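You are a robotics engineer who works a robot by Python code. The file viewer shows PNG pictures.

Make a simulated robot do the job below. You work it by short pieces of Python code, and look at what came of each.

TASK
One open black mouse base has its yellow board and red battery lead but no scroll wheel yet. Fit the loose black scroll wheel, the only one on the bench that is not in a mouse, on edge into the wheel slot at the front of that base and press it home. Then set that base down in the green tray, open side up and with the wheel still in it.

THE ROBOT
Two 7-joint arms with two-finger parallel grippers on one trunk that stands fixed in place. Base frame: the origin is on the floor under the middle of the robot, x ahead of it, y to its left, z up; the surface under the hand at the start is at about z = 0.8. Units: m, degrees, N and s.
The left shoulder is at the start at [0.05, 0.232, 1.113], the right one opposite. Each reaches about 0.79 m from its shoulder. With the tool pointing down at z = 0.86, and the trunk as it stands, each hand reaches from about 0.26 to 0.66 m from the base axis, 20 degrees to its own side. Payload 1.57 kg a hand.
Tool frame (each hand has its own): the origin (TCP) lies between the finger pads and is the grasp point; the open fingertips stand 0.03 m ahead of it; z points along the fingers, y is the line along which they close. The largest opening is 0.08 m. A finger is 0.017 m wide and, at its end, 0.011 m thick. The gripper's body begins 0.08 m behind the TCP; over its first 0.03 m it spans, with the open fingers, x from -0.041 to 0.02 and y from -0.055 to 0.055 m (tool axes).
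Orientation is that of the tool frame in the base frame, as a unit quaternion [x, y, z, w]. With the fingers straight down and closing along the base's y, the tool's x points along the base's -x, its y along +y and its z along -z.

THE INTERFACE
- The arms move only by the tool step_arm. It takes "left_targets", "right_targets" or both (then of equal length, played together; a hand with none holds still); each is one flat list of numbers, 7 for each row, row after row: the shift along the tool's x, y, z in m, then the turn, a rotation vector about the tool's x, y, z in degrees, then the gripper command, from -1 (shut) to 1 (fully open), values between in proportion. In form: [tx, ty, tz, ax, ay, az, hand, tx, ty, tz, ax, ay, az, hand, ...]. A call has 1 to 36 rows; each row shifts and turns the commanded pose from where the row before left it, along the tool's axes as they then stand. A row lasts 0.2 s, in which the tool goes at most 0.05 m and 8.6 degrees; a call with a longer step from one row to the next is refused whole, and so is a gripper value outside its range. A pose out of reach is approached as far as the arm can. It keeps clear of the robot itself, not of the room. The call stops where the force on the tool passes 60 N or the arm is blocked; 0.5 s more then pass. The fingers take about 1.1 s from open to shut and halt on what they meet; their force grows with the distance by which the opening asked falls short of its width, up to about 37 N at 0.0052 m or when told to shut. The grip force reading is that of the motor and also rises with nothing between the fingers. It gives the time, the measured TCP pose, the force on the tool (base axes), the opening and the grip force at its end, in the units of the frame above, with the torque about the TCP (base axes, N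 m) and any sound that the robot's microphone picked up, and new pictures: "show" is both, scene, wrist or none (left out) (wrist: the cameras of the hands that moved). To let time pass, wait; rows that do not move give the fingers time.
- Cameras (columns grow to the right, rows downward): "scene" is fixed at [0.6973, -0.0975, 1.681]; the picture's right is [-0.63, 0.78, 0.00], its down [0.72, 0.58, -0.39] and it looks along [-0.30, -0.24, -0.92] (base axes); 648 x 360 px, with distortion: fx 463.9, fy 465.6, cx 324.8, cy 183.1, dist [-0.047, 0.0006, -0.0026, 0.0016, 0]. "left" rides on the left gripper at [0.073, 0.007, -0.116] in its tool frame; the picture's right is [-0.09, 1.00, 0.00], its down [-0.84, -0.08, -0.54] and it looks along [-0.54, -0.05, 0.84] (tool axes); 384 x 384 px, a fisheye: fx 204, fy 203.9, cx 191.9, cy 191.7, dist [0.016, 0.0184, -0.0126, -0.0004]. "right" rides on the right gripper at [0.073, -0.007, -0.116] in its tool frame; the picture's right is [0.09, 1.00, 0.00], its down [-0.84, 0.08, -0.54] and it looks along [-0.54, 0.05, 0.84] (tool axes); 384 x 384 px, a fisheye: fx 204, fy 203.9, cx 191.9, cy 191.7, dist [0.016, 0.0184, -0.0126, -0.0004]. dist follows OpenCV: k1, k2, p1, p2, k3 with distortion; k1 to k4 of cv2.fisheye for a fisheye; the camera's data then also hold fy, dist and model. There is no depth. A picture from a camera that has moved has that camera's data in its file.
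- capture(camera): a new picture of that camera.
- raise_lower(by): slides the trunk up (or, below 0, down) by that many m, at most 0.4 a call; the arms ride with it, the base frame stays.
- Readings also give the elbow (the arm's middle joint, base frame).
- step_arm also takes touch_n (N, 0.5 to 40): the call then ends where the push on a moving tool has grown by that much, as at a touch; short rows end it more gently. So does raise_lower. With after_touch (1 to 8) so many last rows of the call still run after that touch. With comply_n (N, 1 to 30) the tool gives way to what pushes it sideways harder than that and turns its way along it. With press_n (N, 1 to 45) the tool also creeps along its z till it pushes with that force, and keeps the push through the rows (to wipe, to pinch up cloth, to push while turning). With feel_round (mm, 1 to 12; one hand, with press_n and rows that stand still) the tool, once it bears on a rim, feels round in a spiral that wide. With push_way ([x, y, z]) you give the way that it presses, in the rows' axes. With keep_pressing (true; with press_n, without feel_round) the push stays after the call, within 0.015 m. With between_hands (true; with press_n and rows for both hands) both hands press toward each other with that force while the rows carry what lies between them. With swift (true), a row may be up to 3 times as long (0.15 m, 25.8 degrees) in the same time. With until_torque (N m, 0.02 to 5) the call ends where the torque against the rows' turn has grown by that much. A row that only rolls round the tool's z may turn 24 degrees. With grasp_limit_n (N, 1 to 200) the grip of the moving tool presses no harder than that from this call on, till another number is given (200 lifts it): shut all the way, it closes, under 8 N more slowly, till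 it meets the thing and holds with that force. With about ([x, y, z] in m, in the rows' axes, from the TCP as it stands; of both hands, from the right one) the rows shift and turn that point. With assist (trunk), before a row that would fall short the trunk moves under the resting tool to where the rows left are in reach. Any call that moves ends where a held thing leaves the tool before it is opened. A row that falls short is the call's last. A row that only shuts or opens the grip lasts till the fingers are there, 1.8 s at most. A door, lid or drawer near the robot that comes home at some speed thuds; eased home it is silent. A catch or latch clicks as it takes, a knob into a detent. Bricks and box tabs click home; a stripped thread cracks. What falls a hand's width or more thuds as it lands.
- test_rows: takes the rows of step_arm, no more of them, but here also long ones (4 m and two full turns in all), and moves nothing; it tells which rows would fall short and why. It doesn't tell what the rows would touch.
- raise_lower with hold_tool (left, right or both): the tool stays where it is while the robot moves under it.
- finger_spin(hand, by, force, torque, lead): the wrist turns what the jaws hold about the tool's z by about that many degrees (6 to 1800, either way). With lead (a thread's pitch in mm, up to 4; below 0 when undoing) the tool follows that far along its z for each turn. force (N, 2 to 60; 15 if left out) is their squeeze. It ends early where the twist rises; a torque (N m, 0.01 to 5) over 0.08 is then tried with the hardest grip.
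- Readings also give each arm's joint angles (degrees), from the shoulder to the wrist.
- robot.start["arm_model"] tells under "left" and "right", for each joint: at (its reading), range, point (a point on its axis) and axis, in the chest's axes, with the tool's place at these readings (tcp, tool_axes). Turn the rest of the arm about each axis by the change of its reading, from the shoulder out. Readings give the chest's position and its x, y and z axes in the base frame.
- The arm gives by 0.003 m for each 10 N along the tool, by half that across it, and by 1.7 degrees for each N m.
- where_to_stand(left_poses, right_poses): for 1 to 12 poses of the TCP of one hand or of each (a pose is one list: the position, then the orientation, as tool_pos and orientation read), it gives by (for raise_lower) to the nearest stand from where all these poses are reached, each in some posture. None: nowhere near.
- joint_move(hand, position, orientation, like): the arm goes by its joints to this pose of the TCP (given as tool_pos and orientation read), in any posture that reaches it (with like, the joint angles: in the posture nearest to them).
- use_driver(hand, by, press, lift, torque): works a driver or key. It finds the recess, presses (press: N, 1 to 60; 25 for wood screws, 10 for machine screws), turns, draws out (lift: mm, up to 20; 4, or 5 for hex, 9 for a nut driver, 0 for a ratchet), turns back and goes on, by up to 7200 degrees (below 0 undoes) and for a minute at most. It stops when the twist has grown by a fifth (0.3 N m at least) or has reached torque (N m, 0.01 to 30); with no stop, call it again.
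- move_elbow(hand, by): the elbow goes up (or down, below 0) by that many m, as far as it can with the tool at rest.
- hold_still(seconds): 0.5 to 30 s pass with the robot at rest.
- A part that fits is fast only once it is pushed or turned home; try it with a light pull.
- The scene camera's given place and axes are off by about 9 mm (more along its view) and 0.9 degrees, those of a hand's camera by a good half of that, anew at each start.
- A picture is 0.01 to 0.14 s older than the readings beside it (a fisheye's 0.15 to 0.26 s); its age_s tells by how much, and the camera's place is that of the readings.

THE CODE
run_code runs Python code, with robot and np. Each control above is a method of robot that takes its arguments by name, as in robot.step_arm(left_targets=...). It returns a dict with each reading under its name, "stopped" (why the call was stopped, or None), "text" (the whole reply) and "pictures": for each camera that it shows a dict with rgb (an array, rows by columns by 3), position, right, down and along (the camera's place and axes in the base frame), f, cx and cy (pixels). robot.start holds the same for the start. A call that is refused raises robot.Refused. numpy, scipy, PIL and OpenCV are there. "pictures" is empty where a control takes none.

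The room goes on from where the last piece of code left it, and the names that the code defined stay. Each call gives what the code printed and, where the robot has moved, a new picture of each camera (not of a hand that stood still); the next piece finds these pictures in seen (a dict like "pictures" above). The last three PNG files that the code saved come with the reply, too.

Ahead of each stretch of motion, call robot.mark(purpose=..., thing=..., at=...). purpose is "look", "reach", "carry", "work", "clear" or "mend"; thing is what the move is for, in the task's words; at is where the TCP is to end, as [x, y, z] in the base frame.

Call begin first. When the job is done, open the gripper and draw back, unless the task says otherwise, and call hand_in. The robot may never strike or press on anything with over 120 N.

Request:
begin()

```text
The code runs in /workdir/runs/start0.
clock: 0.0
left_tool_pos: [0.4563, -0.0149, 1.0202]
left_orientation: [0.0, 1.0, -0.001, 0.0]
left_contact_force: [0.0, -0.6, 0.4]
left_wrist_torque: [-0.03, -0.01, 0.01]
left_opening: 0.0799
left_finger_force: 0.1
left_joint angles: [106.8, 5.5, -91.0, 72.9, -74.2, 95.4, -112.0]
left_elbow: [0.3339, 0.2398, 1.1978]
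right_tool_pos: [0.2711, -0.3425, 1.0422]
right_orientation: [0.0, 1.0, -0.001, 0.0]
right_contact_force: [-0.2, -0.2, 0.4]
right_wrist_torque: [-0.03, -0.04, 0.04]
right_opening: 0.0801
right_finger_force: 0.1
right_joint angles: [13.4, 104.9, 12.1, 129.4, -62.0, 99.7, -138.3]
right_elbow: [0.0496, -0.5152, 1.1957]
trunk travel left (down, up): [-0.282, 0.161]
chest position: [-0.0018, 0.0004, 1.1143]
chest axes: [[1.0, 0.0, 0.0], [0.0, 1.0, 0.0], [0.0, 0.0, 1.0]]
at 0 s; pictures: scene, right, left
```

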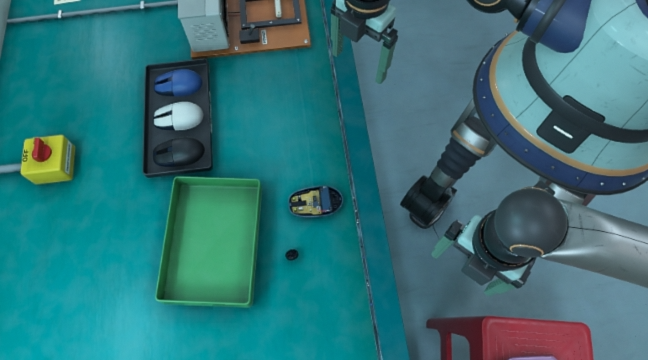

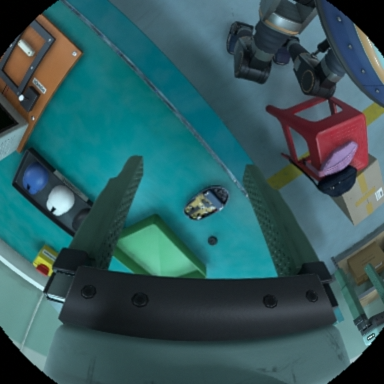

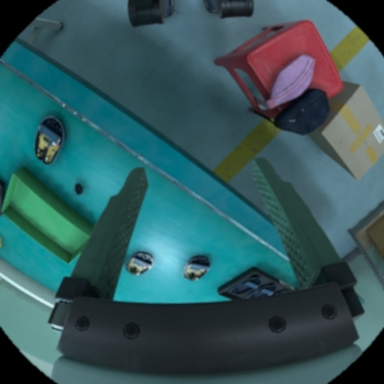

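```python
import cv2, json
from PIL import Image
from scipy.spatial.transform import Rotation as Rot
S=robot.start
print(S.keys())
for k,v in S['pictures'].items():
    print(k,{a:(b if a!='rgb' else b.shape) for a,b in v.items()})
print(S['arm_model'])
def crop(p,x0,y0,x1,y1,s,name):
    im=Image.fromarray(p['rgb']).crop((x0,y0,x1,y1)).resize(((x1-x0)*s,(y1-y0)*s),Image.BICUBIC); im.save(name)
P0=S['pictures']
crop(P0['scene'],260,170,370,280,9,'a.png')
crop(P0['right'],170,170,250,260,11,'b.png')
crop(P0['left'],0,90,300,320,4,'c.png')
```

```text
dict_keys(['stopped', 'text', 'clock', 'left_tool_pos', 'left_orientation', 'left_contact_force', 'left_wrist_torque', 'left_opening', 'left_finger_force', 'left_joint angles', 'left_elbow', 'right_tool_pos', 'right_orientation', 'right_contact_force', 'right_wrist_torque', 'right_opening', 'right_finger_force', 'right_joint angles', 'right_elbow', 'trunk travel left (down, up)', 'chest position', 'chest axes', 'pictures', 'arm_model'])
scene {'position': array([ 0.6973, -0.0975,  1.681 ]), 'right': array([-0.6316,  0.7753,  0.    ]), 'down': array([ 0.7155,  0.5829, -0.3851]), 'along': array([-0.2985, -0.2432, -0.9229]), 'f': 463.9, 'cx': 324.8, 'cy': 183.1, 'fy': 465.6, 'dist': array([-0.047 ,  0.0006, -0.0026,  0.0016,  0.    ]), 'model': 'radial', 'age_s': 0.081, 'rgb': (360, 648, 3)}
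right {'position': array([ 0.1976, -0.3514,  1.1574]), 'right': array([-0.0924,  0.9957,  0.0019]), 'down': array([0.8365, 0.0766, 0.5426]), 'along': array([ 0.5401,  0.0517, -0.84  ]), 'f': 204.0, 'cx': 191.9, 'cy': 191.7, 'fy': 203.9, 'dist': array([ 0.016 ,  0.0184, -0.0126, -0.0004]), 'model': 'fisheye', 'age_s': 0.163, 'rgb': (384, 384, 3)}
left {'position': array([ 0.3837, -0.0083,  1.1364]), 'right': array([ 9.290e-02,  9.957e-01, -6.000e-04]), 'down': array([ 0.8366, -0.0777,  0.5422]), 'along': array([ 0.5398, -0.0509, -0.8403]), 'f': 204.0, 'cx': 191.9, 'cy': 191.7, 'fy': 203.9, 'dist': array([ 0.016 ,  0.0184, -0.0126, -0.0004]), 'model': 'fisheye', 'age_s': 0.221, 'rgb': (384, 384, 3)}
{'left': {'at': [106.81, 5.49, -90.99, 72.91, -74.19, 95.45, -111.97], 'range': [[-66.0, 170.0], [-23.0, 147.0], [-147.0, 147.0], [2.0, 144.0], [-164.0, 164.0], [-115.0, 115.0], [-172.0, 172.0]], 'point': [[0.05, 0.1677, 0.0], [0.05, 0.2321, 0.0], [0.1342, 0.2405, 0.0254], [0.3326, 0.2403, 0.085], [0.3842, 0.1638, 0.0991], [0.4563, -0.0151, 0.1176], [0.4564, -0.0151, 0.0626]], 'axis': [[0.0, -1.0, 0.0], [-0.2892, 0.0, 0.9573], [-0.9529, -0.0956, -0.2878], [0.2875, 0.0171, -0.9576], [-0.3723, 0.9232, -0.0953], [0.9274, 0.3741, 0.0006], [-0.0007, 0.0001, 1.0]], 'slides': [False, False, False, False, False, False, False], 'tcp': [0.4565, -0.0151, -0.0924], 'tool_axes': [[-1.0, 0.0, -0.0007], [0.0, 1.0, -0.0001], [0.0007, -0.0001, -1.0]]}, 'right': {'at': [13.4, 104.87, 12.15, 129.4, -62.03, 99.74, -138.35], 'range': [[-66.0, 170.0], [-23.0, 147.0], [-147.0, 147.0], [2.0, 144.0], [-164.0, 164.0], [-115.0, 115.0], [-172.0, 172.0]], 'point': [[0.05, -0.1677, 0.0], [0.05, -0.2321, 0.0], [0.0447, -0.3175, 0.0221], [0.0506, -0.5156, 0.082], [0.1283, -0.4701, 0.1067], [0.2709, -0.3432, 0.1396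], [0.271, -0.3432, 0.0846]], 'axis': [[0.0, -1.0, 0.0], [-0.9728, 0.0, -0.2318], [-0.0595, -0.9665, 0.2497], [-0.4237, 0.2509, 0.8704], [0.7362, 0.6552, 0.1695], [-0.6648, 0.7471, -0.0001], [0.0003, 0.0001, -1.0]], 'slides': [False, False, False, False, False, False, False], 'tcp': [0.271, -0.3432, -0.0704], 'tool_axes': [[-1.0, -0.0002, -0.0003], [-0.0002, 1.0, 0.0001], [0.0003, 0.0001, -1.0]]}}
at 0 s; pictures: a.png, b.png, c.png
```

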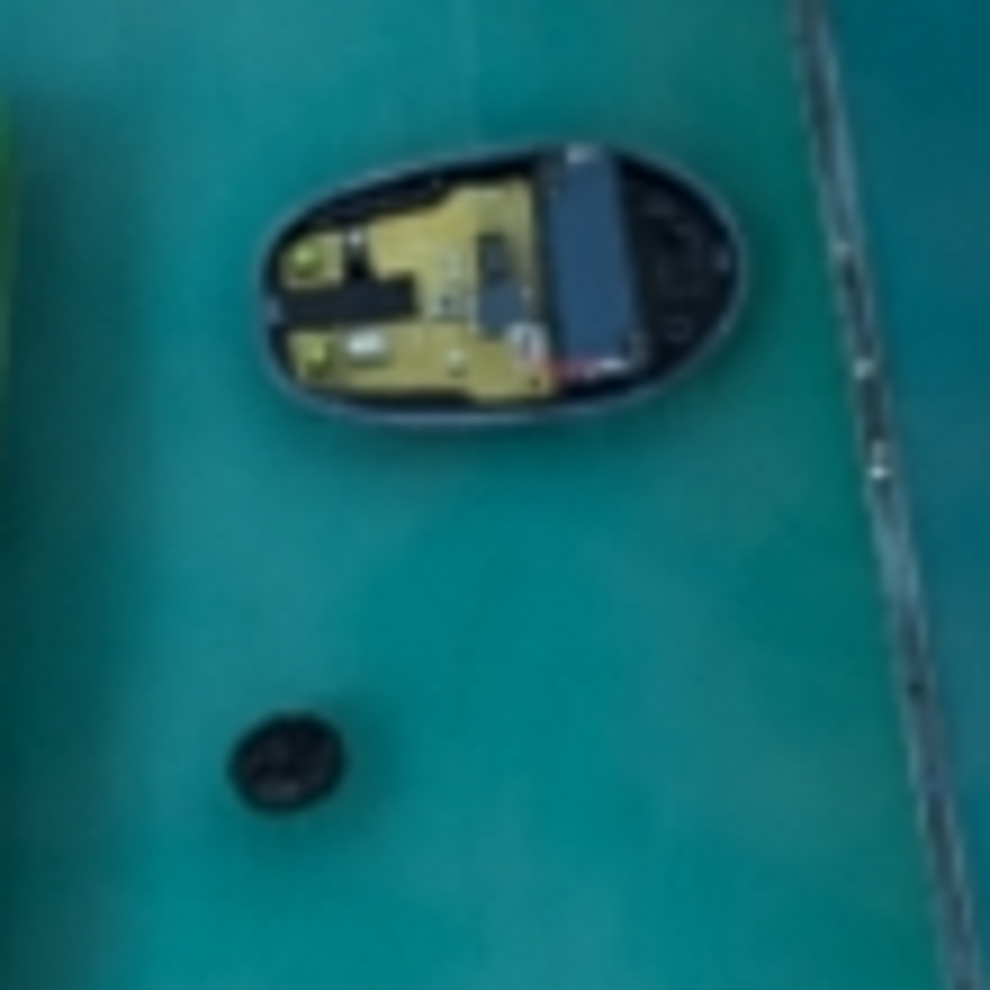

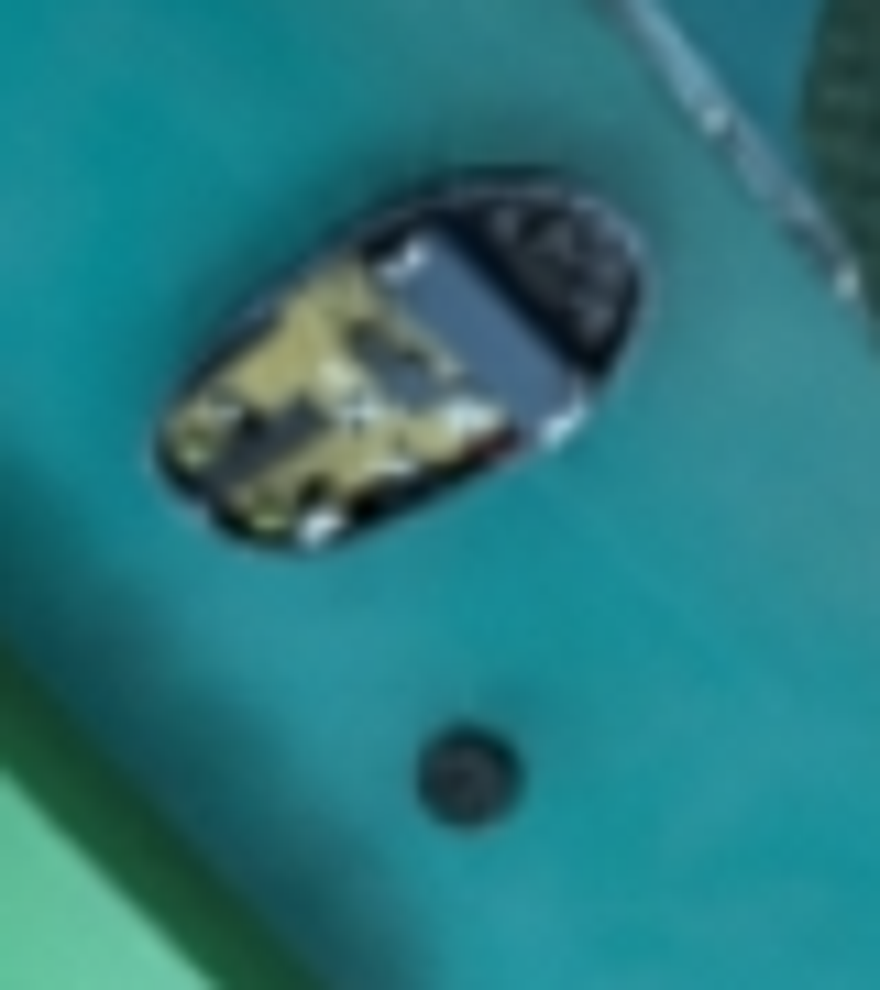

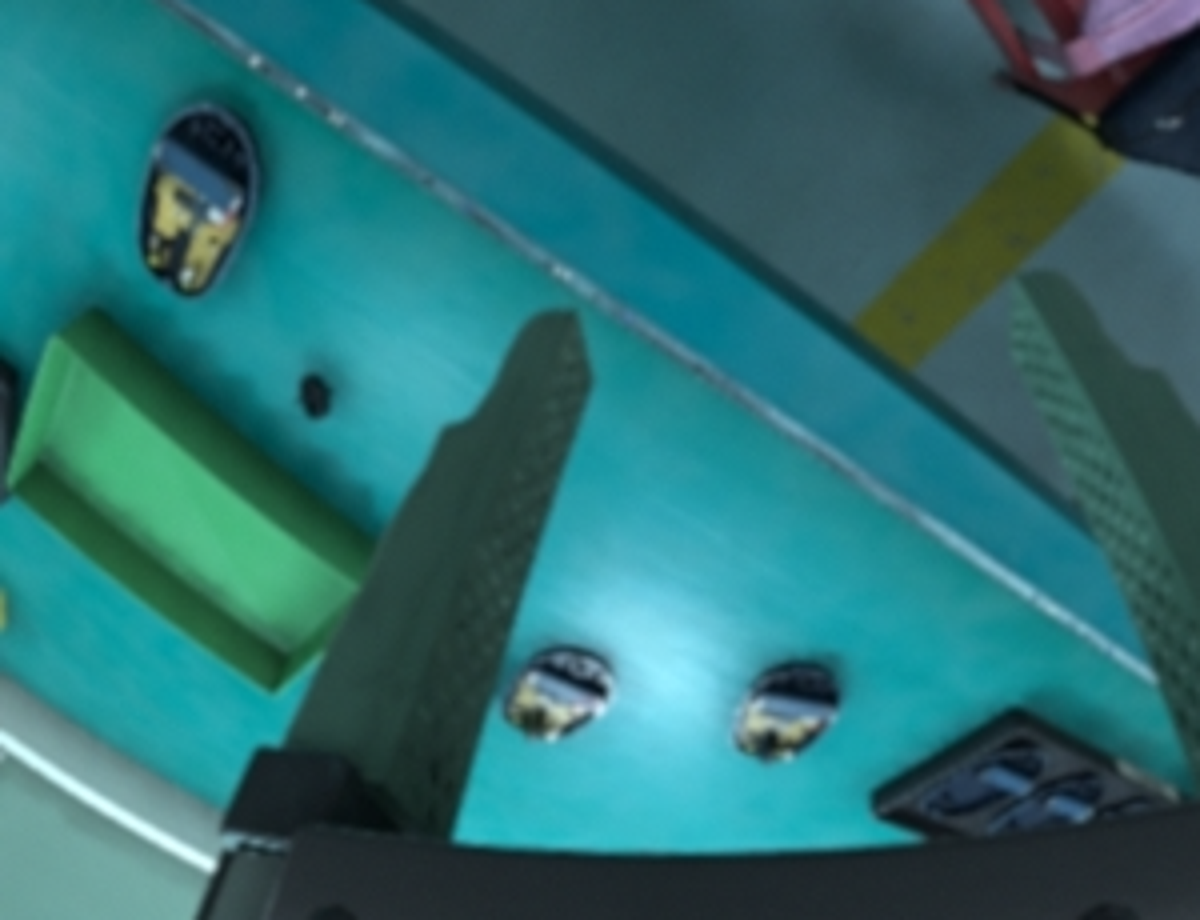

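```python
def Kmat(p): return np.array([[p['f'],0,p['cx']],[0,p['fy'],p['cy']],[0,0,1.]])
def Rcam(p):
    M=np.array([p['right'],p['down'],p['along']]).T
    u,s,vt=np.linalg.svd(M); return u@vt
def ray(p,u,v):
    pt=np.array([[[u,v]]],float)
    if p['model']=='fisheye': n=cv2.fisheye.undistortPoints(pt,Kmat(p),np.array(p['dist'],float))[0,0]
    else: n=cv2.undistortPoints(pt,Kmat(p),np.array(p['dist'],float))[0,0]
    d=Rcam(p)@np.array([n[0],n[1],1]); return np.array(p['position']),d/np.linalg.norm(d)
def proj(p,X):
    X=np.atleast_2d(X).astype(float); c=(X-p['position'])@Rcam(p)
    if p['model']=='fisheye':
        r=np.hypot(c[:,0],c[:,1]); th=np.arctan2(r,c[:,2]); k=p['dist']
        td=th*(1+k[0]*th**2+k[1]*th**4+k[2]*th**6+k[3]*th**8)
        return np.stack([p['cx']+p['f']*td*c[:,0]/np.maximum(r,1e-12),p['cy']+p['fy']*td*c[:,1]/np.maximum(r,1e-12)],1)
    return cv2.projectPoints(c.reshape(-1,1,3),np.zeros(3),np.zeros(3),Kmat(p),np.array(p['dist'],float))[0][:,0]
def onz(p,u,v,z):
    o,d=ray(p,u,v); return o+d*(z-o[2])/d[2]
def tri(obs):
    A=np.zeros((3,3));b=np.zeros(3);L=[]
    for p,u,v in obs:
        o,d=ray(p,u,v);M=np.eye(3)-np.outer(d,d);A+=M;b+=M@o;L.append((M,o))
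    X=np.linalg.solve(A,b); return X,[np.linalg.norm(M@(X-o)) for M,o in L]
def cap(cam,n=6):
    ps=[]
    for i in range(n):
        r=robot.capture(camera=cam); ps.append(r['pictures'][cam])
    p=dict(ps[-1]); p['f32']=np.mean([q['rgb'].astype(np.float32) for q in ps],0); p['rgb']=np.clip(p['f32']+.5,0,255).astype(np.uint8); return p
def crop(p,x0,y0,x1,y1,s,name,gamma=1.0,pts=None,lines=None):
    a=p.get('f32',p['rgb'].astype(np.float32))[y0:y1,x0:x1]
    a=cv2.resize(a,None,fx=s,fy=s,interpolation=cv2.INTER_CUBIC)
    a=(255*(np.clip(a,0,255)/255)**gamma).astype(np.uint8).copy()
    f=lambda q:(int(round((q[0]-x0+.5)*s-.5)),int(round((q[1]-y0+.5)*s-.5)))
    if pts is not None:
        for q in pts: cv2.circle(a,f(q),3,(255,0,0),-1)
    if lines is not None:
        for l,c in lines:
            cv2.polylines(a,[np.array([f(q) for q in l],np.int32)],False,c,1,cv2.LINE_AA)
    Image.fromarray(a).save(name); return a
np.set_printoptions(precision=4,suppress=True)
A0={c:cap(c,5) for c in ['scene','right','left']}
print('wheel',tri([(A0['scene'],291.6,254.3),(A0['right'],212.2,240.2),(A0['left'],78.3,188.5)]))
print('conn',tri([(A0['scene'],260+522/9-.5,170+342/9-.5),(A0['right'],170+472/11-.5,170+412/11-.5),(A0['left'],217/4-.5,90+215/4-.5)]))
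for n,(u,v) in dict(wheel=(291.6,254.3),front=(288,204),back=(342,198.5),t1=(174,177),t2=(260,180),t3=(252,306),t4=(156,300),e1=(345,0),e2=(408,359)).items():
    print(n,onz(A0['scene'],u,v,0.81))
crop(A0['scene'],276,240,308,270,28,'a.png',0.5)
crop(A0['right'],198,226,228,256,28,'b.png',0.5)
crop(A0['left'],64,174,94,204,28,'c.png',0.5)
```

```text
wheel (array([ 0.5678, -0.2735,  0.8028]), [np.float64(0.011175309103074238), np.float64(0.008424952733421791), np.float64(0.0033388006822141314)])
conn (array([ 0.4612, -0.2923,  0.805 ]), [np.float64(0.014124942114400829), np.float64(0.01077298909036526), np.float64(0.004276904656547008)])
wheel [ 0.57   -0.2833  0.81  ]
front [ 0.497  -0.3556  0.81  ]
back [ 0.4196 -0.2792  0.81  ]
t1 [ 0.6014 -0.5761  0.81  ]
t2 [ 0.4939 -0.434   0.81  ]
t3 [ 0.6901 -0.2766  0.81  ]
t4 [ 0.7967 -0.4222  0.81  ]
e1 [ 0.0096 -0.5943  0.81  ]
e2 [ 0.5838 -0.0001  0.81  ]
at 0 s; pictures: a.png, b.png, c.png
```

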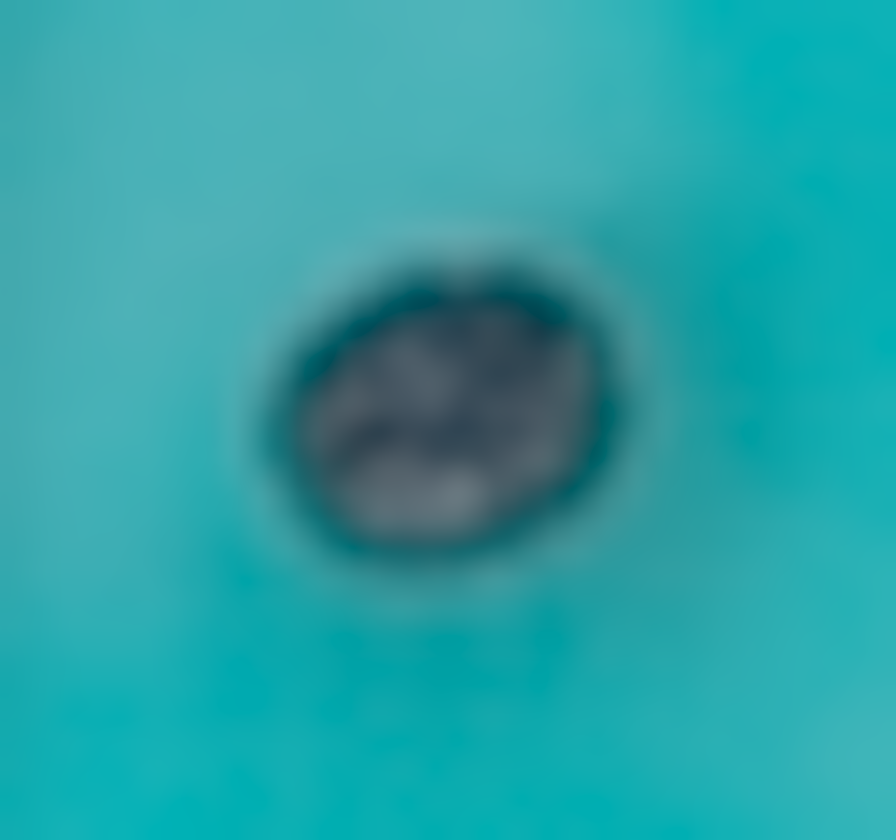

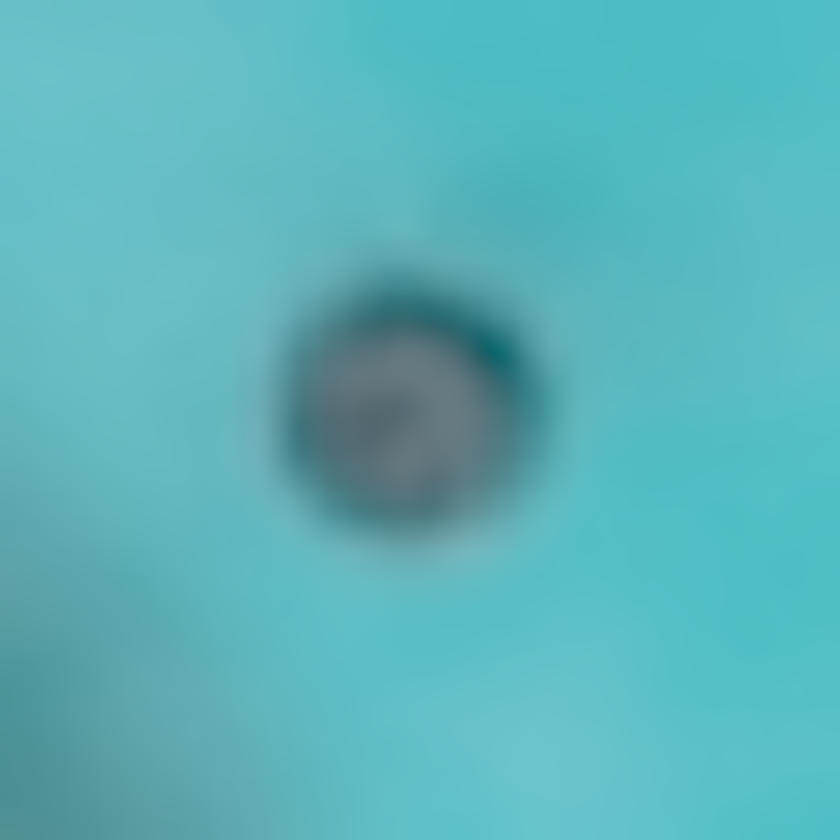

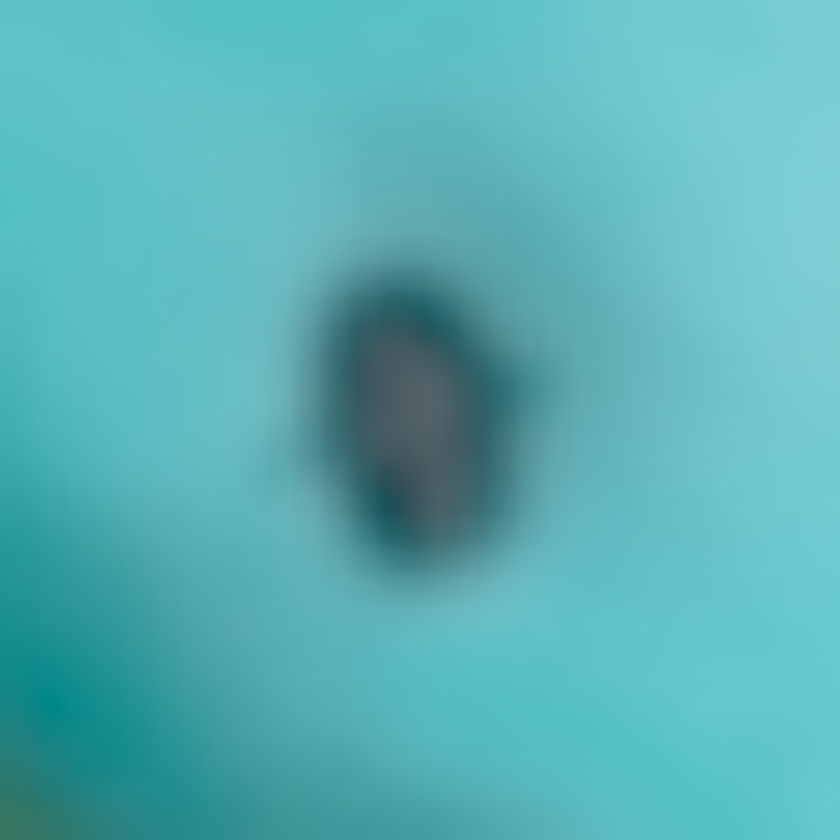

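```python
from scipy.optimize import least_squares, minimize
def perp(n):
    a=np.cross(n,[0,0,1.]); 
    if np.linalg.norm(a)<1e-6: a=np.array([1.,0,0])
    a/=np.linalg.norm(a); return a,np.cross(a,n)
def circ(c,n,r,N=48):
    a,b=perp(n);t=np.linspace(0,2*np.pi,N+1)[:,None]; return c+r*(np.cos(t)*a+np.sin(t)*b)
def nvec(az,el):
    az,el=np.radians([az,el]); return np.array([np.cos(el)*np.cos(az),np.cos(el)*np.sin(az),np.sin(el)])
def sil(p,box,cyls,off=(0,0),ss=8,blur=0.8):
    x0,y0,x1,y1=box; m=np.zeros(((y1-y0)*ss,(x1-x0)*ss),np.uint8)
    for c,n,r,a,b in cyls:
        q=proj(p,np.vstack([circ(c+a*n,n,r),circ(c+b*n,n,r)]))+off
        q=((q-[x0,y0]+.5)*ss-.5)
        h=cv2.convexHull((q*16).astype(np.int32)); cv2.fillConvexPoly(m,h,255,cv2.LINE_AA,4)
    m=cv2.GaussianBlur(m.astype(np.float32)/255,(0,0),blur*ss)
    return cv2.resize(m,(x1-x0,y1-y0),interpolation=cv2.INTER_AREA)
def alpha(p,box):
    x0,y0,x1,y1=box;a=p['f32'][y0:y1,x0:x1]; g=(a[...,1]/255)**2.2
    bg=np.median(np.r_[g[0],g[-1],g[:,0],g[:,-1]]); return np.clip((bg*0.8-g)/(bg*0.8-0.04),0,1)
bx={'scene':(280,243,304,267),'right':(202,230,224,252),'left':(68,178,90,200)}
al={k:alpha(A0[k],b) for k,b in bx.items()}
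C=np.array([0.5678,-0.2735,0.81])
cen={'scene':(291.6,254.3),'right':(212.2,240.2),'left':(78.3,188.5)}
o0=np.concatenate([np.array(cen[k])-proj(A0[k],C)[0] for k in bx])
def res(x):
    n=nvec(x[0],x[1]);r=[]
    for i,k in enumerate(bx):
        r.append((sil(A0[k],bx[k],[(C,n,x[2]/1e3,-x[3]/1e3,x[3]/1e3),(C,n,.0013,-.012,.012)],x[4+2*i:6+2*i]+o0[2*i:2*i+2]-10,blur=.6)-al[k]).ravel())
    return np.concatenate(r)
s=least_squares(res,np.r_[195,45,12,3.5,np.ones(6)*10],diff_step=0.01); print(s.x,s.cost)
# tray corners
print(tri([(A0['scene'],260,180),(A0['right'],157,214),(A0['left'],13.5,173)]))
print(tri([(A0['scene'],252,306),(A0['right'],207,266)]))
crop(A0['left'],115,240,220,290,11,'a.png',0.7)
crop(A0['scene'],140,160,360,320,5,'b.png',0.8)
```

```text
[234.1134  55.4286  12.5669   4.0979  10.3312  10.313    9.9598   9.7381
  10.2627   9.7913] 11.5338
(array([ 0.4927, -0.4162,  0.8213]), [np.float64(0.013348741267896912), np.float64(0.01939563479635562), np.float64(0.007181652985865349)])
(array([ 0.6871, -0.27  ,  0.7976]), [np.float64(0.009454476387459502), np.float64(0.009454476387459382)])
at 0 s; pictures: a.png, b.png
```

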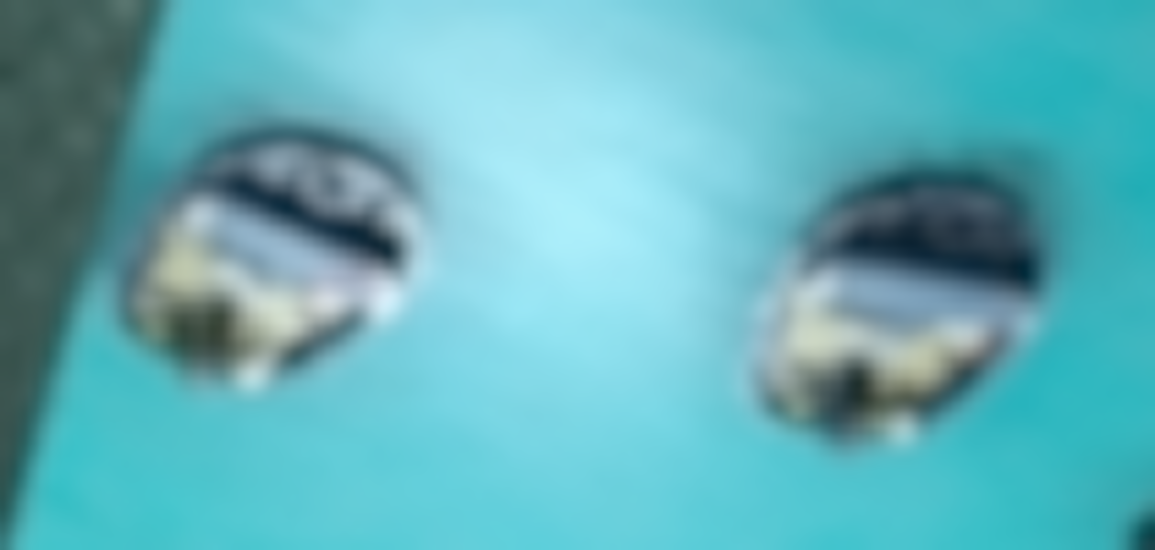

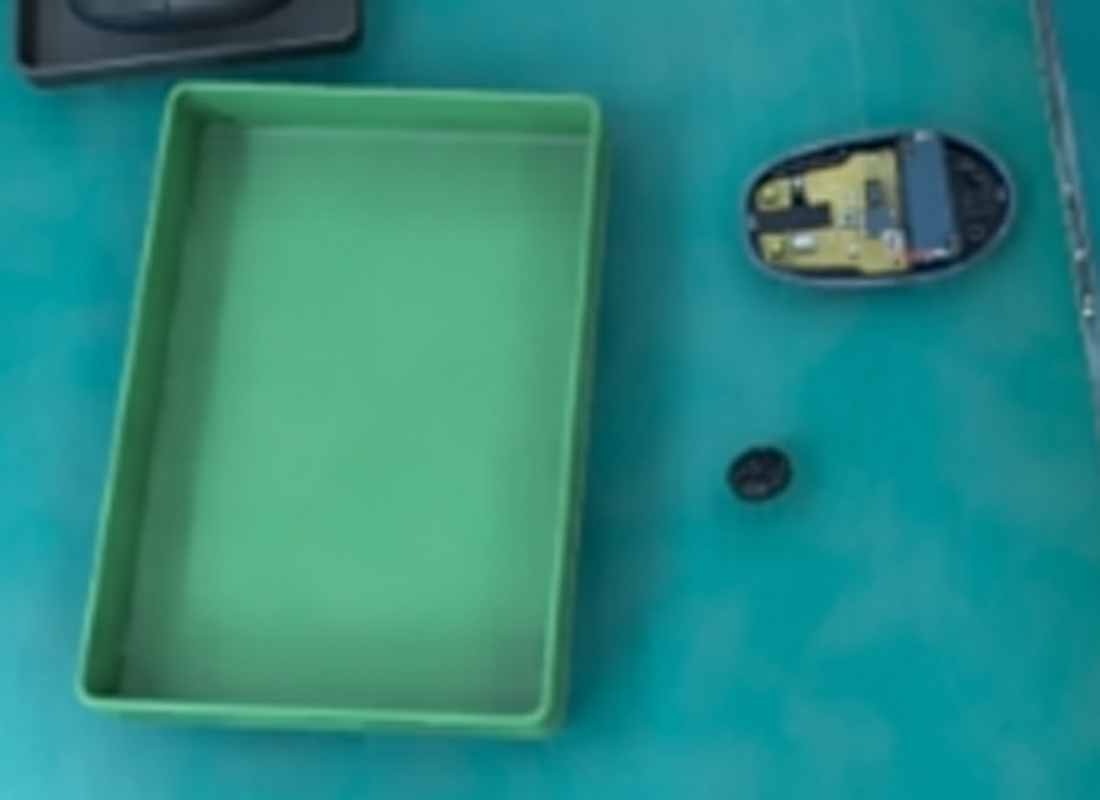

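```python
from scipy.spatial.transform import Slerp
R0=np.diag([-1.,1,-1])
def Rz(a): return Rot.from_euler('z',a,degrees=True).as_matrix()
def Rx(a): return Rot.from_euler('x',a,degrees=True).as_matrix()
def Ry(a): return Rot.from_euler('y',a,degrees=True).as_matrix()
st={'r':robot.start,'g':1.0}
def pose(r=None):
    r=r or st['r']; return np.array(r['right_tool_pos'],float),Rot.from_quat(r['right_orientation']).as_matrix()
def gcmd(w): return float(np.clip(w/0.04-1,-1,1))
def rows_from(poses,start=None):
    p,R=start or pose(); out=[]
    for q,Q,g in poses:
        out+=list(R.T@(q-p))+list(Rot.from_matrix(R.T@Q).as_rotvec(degrees=True))+[g]; p,R=q,Q
    return [float(x) for x in out]
def line(q,Q,g=None,v=0.025,w=5,n=None,start=None,g0=None,ease=True):
    p,R=start or pose(); q=np.array(q,float); g0=st['g'] if g0 is None else g0; g=g0 if g is None else g
    ang=np.degrees(Rot.from_matrix(R.T@Q).magnitude())
    n=n or max(2,int(np.ceil(max(np.linalg.norm(q-p)/v,ang/w))))
    sl=Slerp([0,1],Rot.from_matrix([R,Q])); out=[]
    for i in range(1,n+1):
        t=i/n; s=(3*t*t-2*t**3) if ease else t; s=min(1,s)
        out.append((p+(q-p)*s,sl(s).as_matrix(),g0+(g-g0)*s))
    return out
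def rep(r):
    print('stopped',r['stopped'],'t',r['clock']); p,R=pose(r)
    print('pos',p,'z',R[:,2],'y',R[:,1]); print('F',r['right_contact_force'],'T',r['right_wrist_torque'],'open',r['right_opening'],'grip',r['right_finger_force'])
    print('joints',r['right_joint angles'],'elbow',r['right_elbow'],'chest',r['chest position'])
    for l in r['text'].split('\n'):
        if not l.startswith(('left_','right_','chest','clock','trunk')): print('  >',l)
def run(poses,**kw):
    r=robot.step_arm(right_targets=rows_from(poses),**kw); st['r']=r; st['g']=poses[-1][2]; rep(r); return r
V=[]
def snap(n=6):
    p=cap('right',n); p['tool']=pose(); p['open']=st['r']['right_opening']; V.append(p); return p
A0['right']['tool']=pose(); V.append(A0['right'])
robot.mark(purpose='reach',thing='loose black scroll wheel',at=[0.42,-0.325,0.92])
run(line([0.42,-0.325,0.92],R0))
p=snap()
crop(p,130,140,290,280,7,'a.png',0.7)
```

```text
stopped None t 2.0
pos [ 0.4213 -0.3264  0.921 ] z [-0.002 -0.002 -1.   ] y [-0.     1.    -0.002]
F [1.0, -0.5, 0.3] T [0.04, 0.01, 0.01] open 0.0801 grip 0.0
joints [-41.4, 129.9, 27.3, 105.3, -65.0, 64.0, -147.2] elbow [0.1947, -0.4529, 1.2487] chest [-0.0018, 0.0004, 1.1143]
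  > right joints allow a turn about the tool's z of: [330.0, -30.0]
at 2 s; pictures: scene, right, a.png
```

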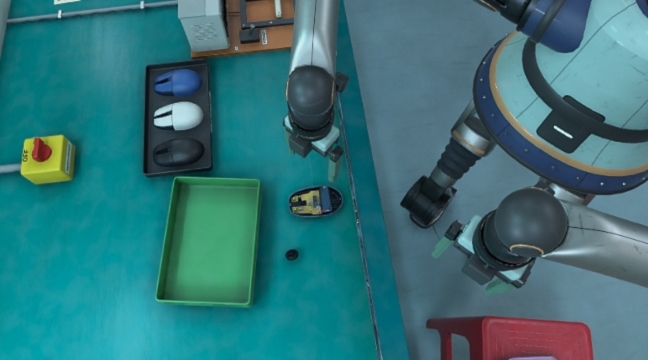

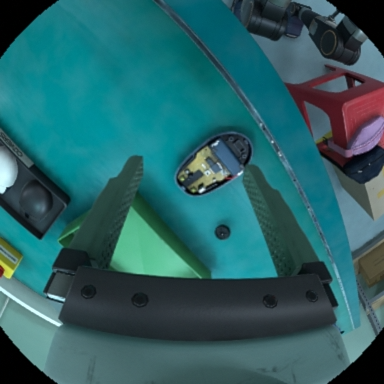

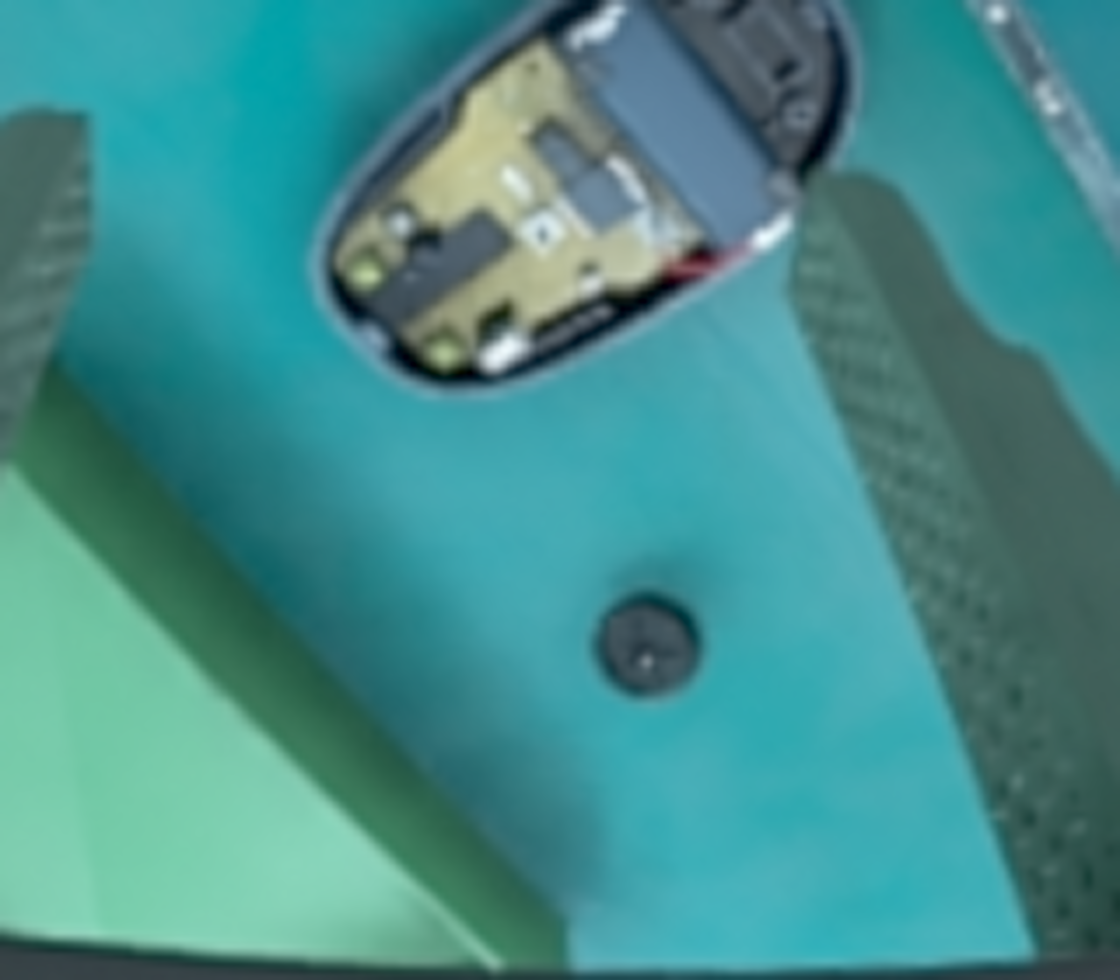

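```python
print('wheel',tri([(V[0],212.2,240.2),(V[1],130+648/7-.5,140+645/7-.5)]))
print('enc',tri([(V[0],170+320/11-.5,170+527/11-.5),(V[1],130+503/7-.5,140+355/7-.5)]))
print('sw',tri([(V[0],170+268/11-.5,170+515/11-.5),(V[1],130+442/7-.5,140+350/7-.5)]))
print('trayc',tri([(V[0],207,266),(V[1],210.5,271)]))
crop(V[1],207,217,237,247,30,'a.png',0.5)
crop(V[1],168,122,258,202,12,'b.png',0.6)
bx={'scene':(280,243,304,267),'right':(202,230,224,252),'left':(68,178,90,200),'v1':(209,219,235,245)}
A0['v1']=V[1]
al={k:alpha(A0[k],b) for k,b in bx.items()}
C=tri([(V[0],212.2,240.2),(V[1],130+648/7-.5,140+645/7-.5)])[0]
cen['v1']=(222.1,231.6)
o0=np.concatenate([np.array(cen[k])-proj(A0[k],C)[0] for k in bx])
s=least_squares(res,np.r_[215,45,12,3.5,np.ones(8)*10],diff_step=0.01); print(s.x,s.cost)
```

```text
wheel (array([ 0.5952, -0.2583,  0.7742]), [np.float64(0.0003331201593086195), np.float64(0.0003331201593085698)])
enc (array([ 0.4969, -0.3078,  0.7985]), [np.float64(0.0002858908023278407), np.float64(0.0002858908023278556)])
sw (array([ 0.5027, -0.3187,  0.7889]), [np.float64(0.0009243377771984439), np.float64(0.0009243377771984228)])
trayc (array([ 0.7419, -0.2527,  0.7548]), [np.float64(0.0025822229801093087), np.float64(0.00258222298010941)])
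[232.3698  49.3401  13.8484   4.0515  10.4929  10.2955   9.9511   9.7426
  10.2552   9.7632  10.0642   9.6315] 14.446724
at 2 s; pictures: a.png, b.png
```

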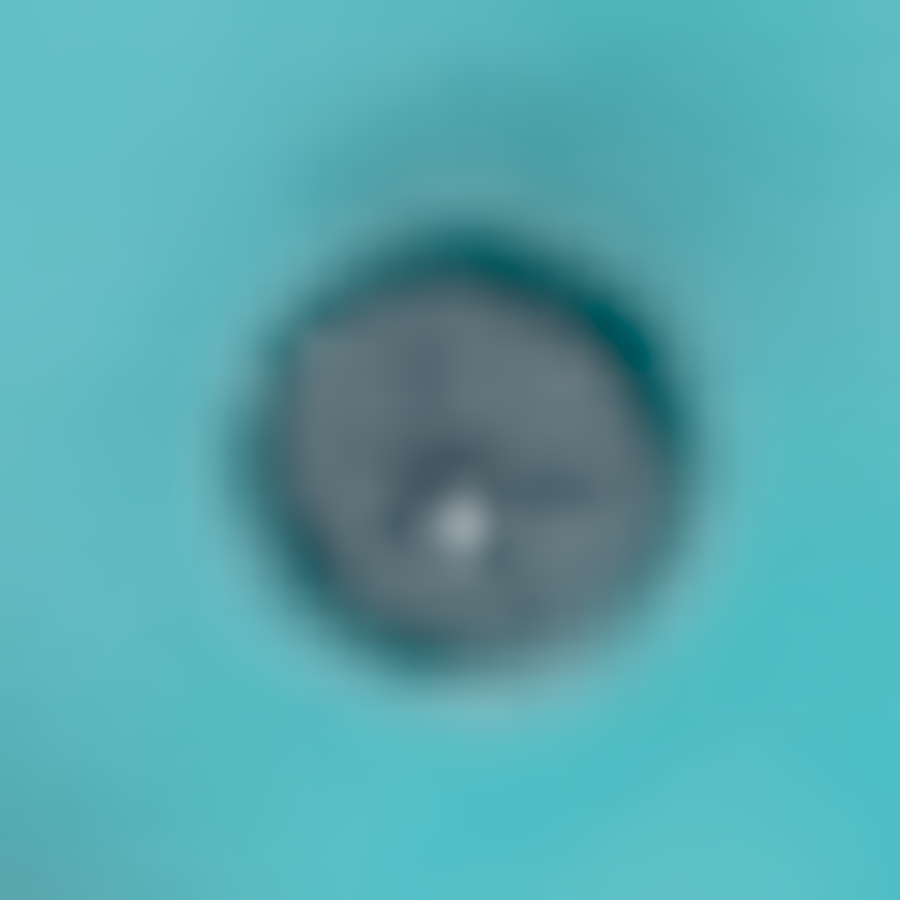

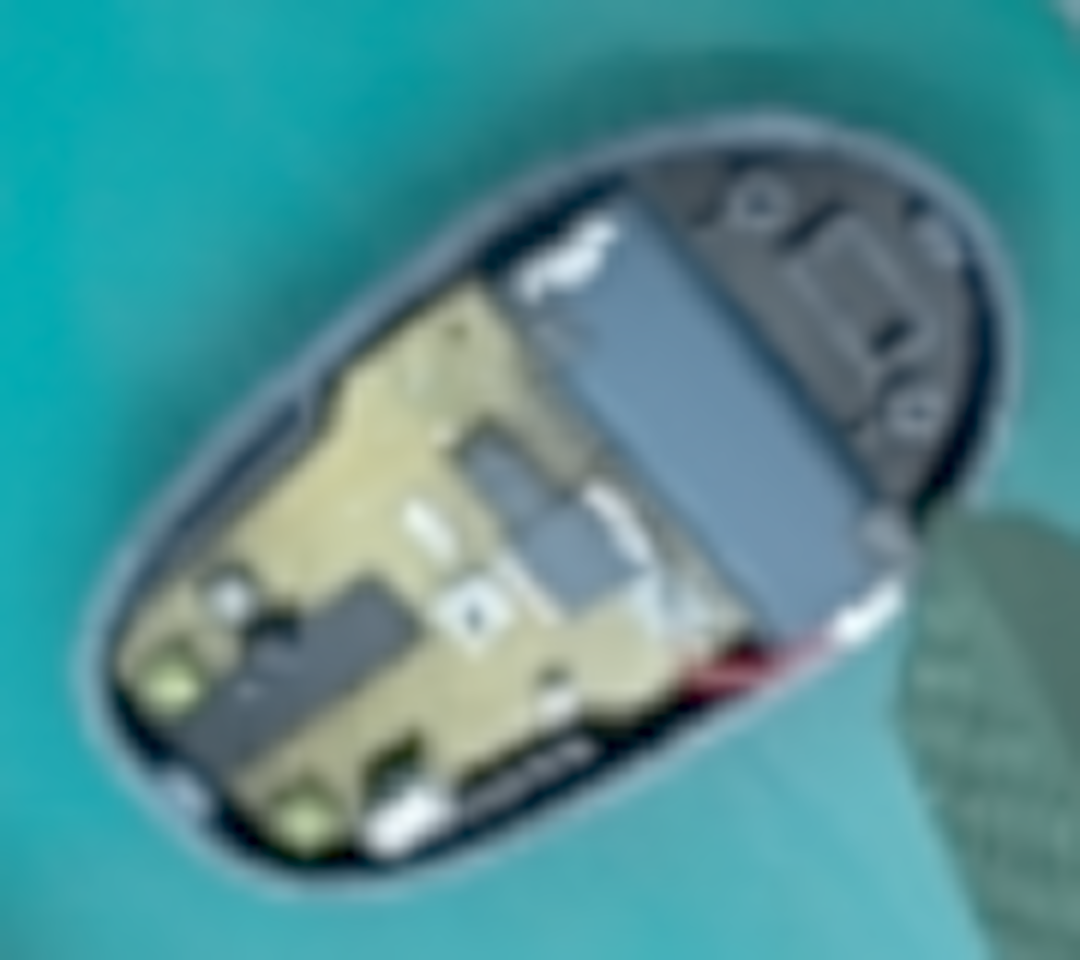

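```python
robot.mark(purpose='reach',thing='loose black scroll wheel',at=[0.49,-0.303,0.87])
run(line([0.49,-0.303,0.87],Rz(-42)@R0))
p=snap()
crop(p,110,70,250,210,7,'a.png',0.6)
```

```text
stopped None t 4.2
pos [ 0.4886 -0.3005  0.869 ] z [-0.0004  0.0044 -1.    ] y [0.6684 0.7438 0.003 ]
F [-0.3, -0.4, 0.7] T [0.04, -0.03, 0.01] open 0.0801 grip 0.1
joints [-58.4, 142.7, 32.0, 87.7, -58.5, 57.4, -110.1] elbow [0.2657, -0.4009, 1.2241] chest [0.0009, -0.0001, 1.1125]
  > right joints allow a turn about the tool's z of: [280.0, -60.0]
at 4 s; pictures: scene, right, a.png
```

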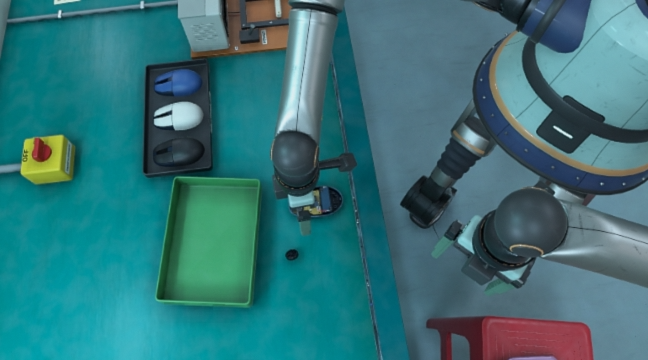

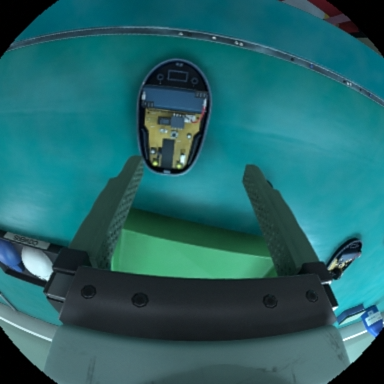

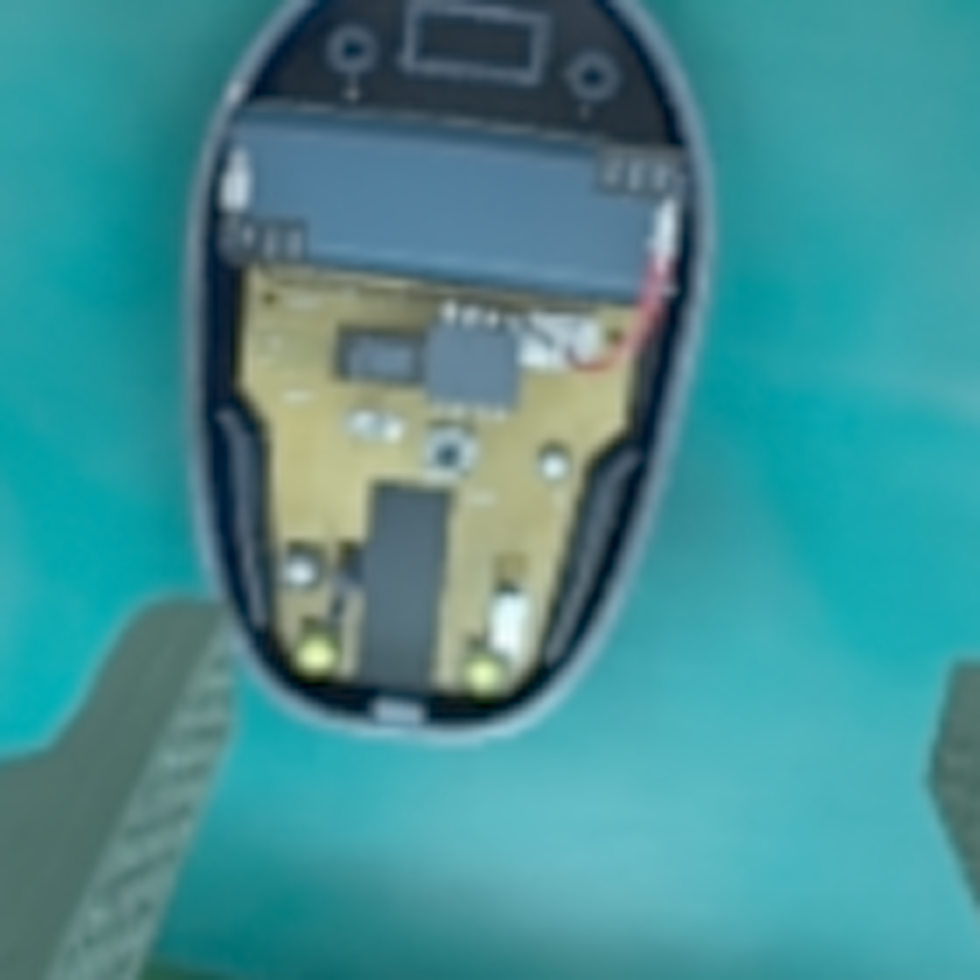

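```python
def px(x0,y0,s): return lambda u,v:(x0+(u+.5)/s-.5,y0+(v+.5)/s-.5)
f1=px(168,122,12);f2=px(110,70,7);fs=px(260,170,9);f0=px(170,170,11)
OB={'swR':{1:f1(176,685),2:f2(317,655)},'swL':{1:f1(306,820),2:f2(484,673),0:f0(268,515)},'mid':{1:f1(229,597),2:f2(301,570)},'enc':{1:f1(403,823),2:f2(510,625),0:f0(320,527)},
'dpi':{1:f1(474,614),2:f2(450,455)},'cap':{1:f1(553,702),2:f2(553,465)},'bR':{1:f1(760,203),2:f2(352,49)},'bL':{1:f1(916,411),2:f2(592,77)},'hole':{1:f1(457,331),2:f2(269,298)},'tab':{1:f1(180,792),2:f2(399,712)},
'slotR':{1:f1(372,570),2:f2(371,480)},'slotL':{1:f1(428,635),2:f2(451,488)}}
for k,o in OB.items(): print(k,*tri([(V[i],*uv) for i,uv in o.items()]))
crop(V[2],140,128,200,180,18,'a.png',0.55)
crop(V[1],172,160,216,200,24,'b.png',0.55)
crop(A0['scene'],286,188,318,218,30,'c.png',0.55)
```

```text
swR [ 0.4762 -0.3352  0.806 ] [np.float64(0.0007436463678913978), np.float64(0.000743646367891551)]
swL [ 0.4938 -0.3194  0.8015] [np.float64(0.001559049946797197), np.float64(0.00039355728755520464), np.float64(0.0013296240742028443)]
mid [ 0.4662 -0.3301  0.8031] [np.float64(0.0012032041156553723), np.float64(0.0012032041156553469)]
enc [ 0.4873 -0.3093  0.8112] [np.float64(0.0014306730077129064), np.float64(0.0006551675103521749), np.float64(0.0008006993708277406)]
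dpi [ 0.4661 -0.3037  0.8025] [np.float64(0.0011736121176276195), np.float64(0.0011736121176275267)]
cap [ 0.4754 -0.2936  0.8034] [np.float64(0.0013519642069951105), np.float64(0.0013519642069952033)]
bR [ 0.417  -0.2804  0.8022] [np.float64(0.001445679246567778), np.float64(0.001445679246567853)]
bL [ 0.4378 -0.2596  0.8015] [np.float64(0.0014133699144999604), np.float64(0.0014133699145000291)]
hole [ 0.4349 -0.3092  0.8005] [np.float64(0.0011680684420159028), np.float64(0.0011680684420158336)]
tab [ 0.4916 -0.3337  0.8022] [np.float64(0.0011127030703788044), np.float64(0.0011127030703788237)]
slotR [ 0.4628 -0.3149  0.8005] [np.float64(0.0013124362799972835), np.float64(0.0013124362799973057)]
slotL [ 0.4709 -0.3077  0.7986] [np.float64(0.0014819421055224785), np.float64(0.0014819421055224963)]
at 4 s; pictures: a.png, b.png, c.png
```

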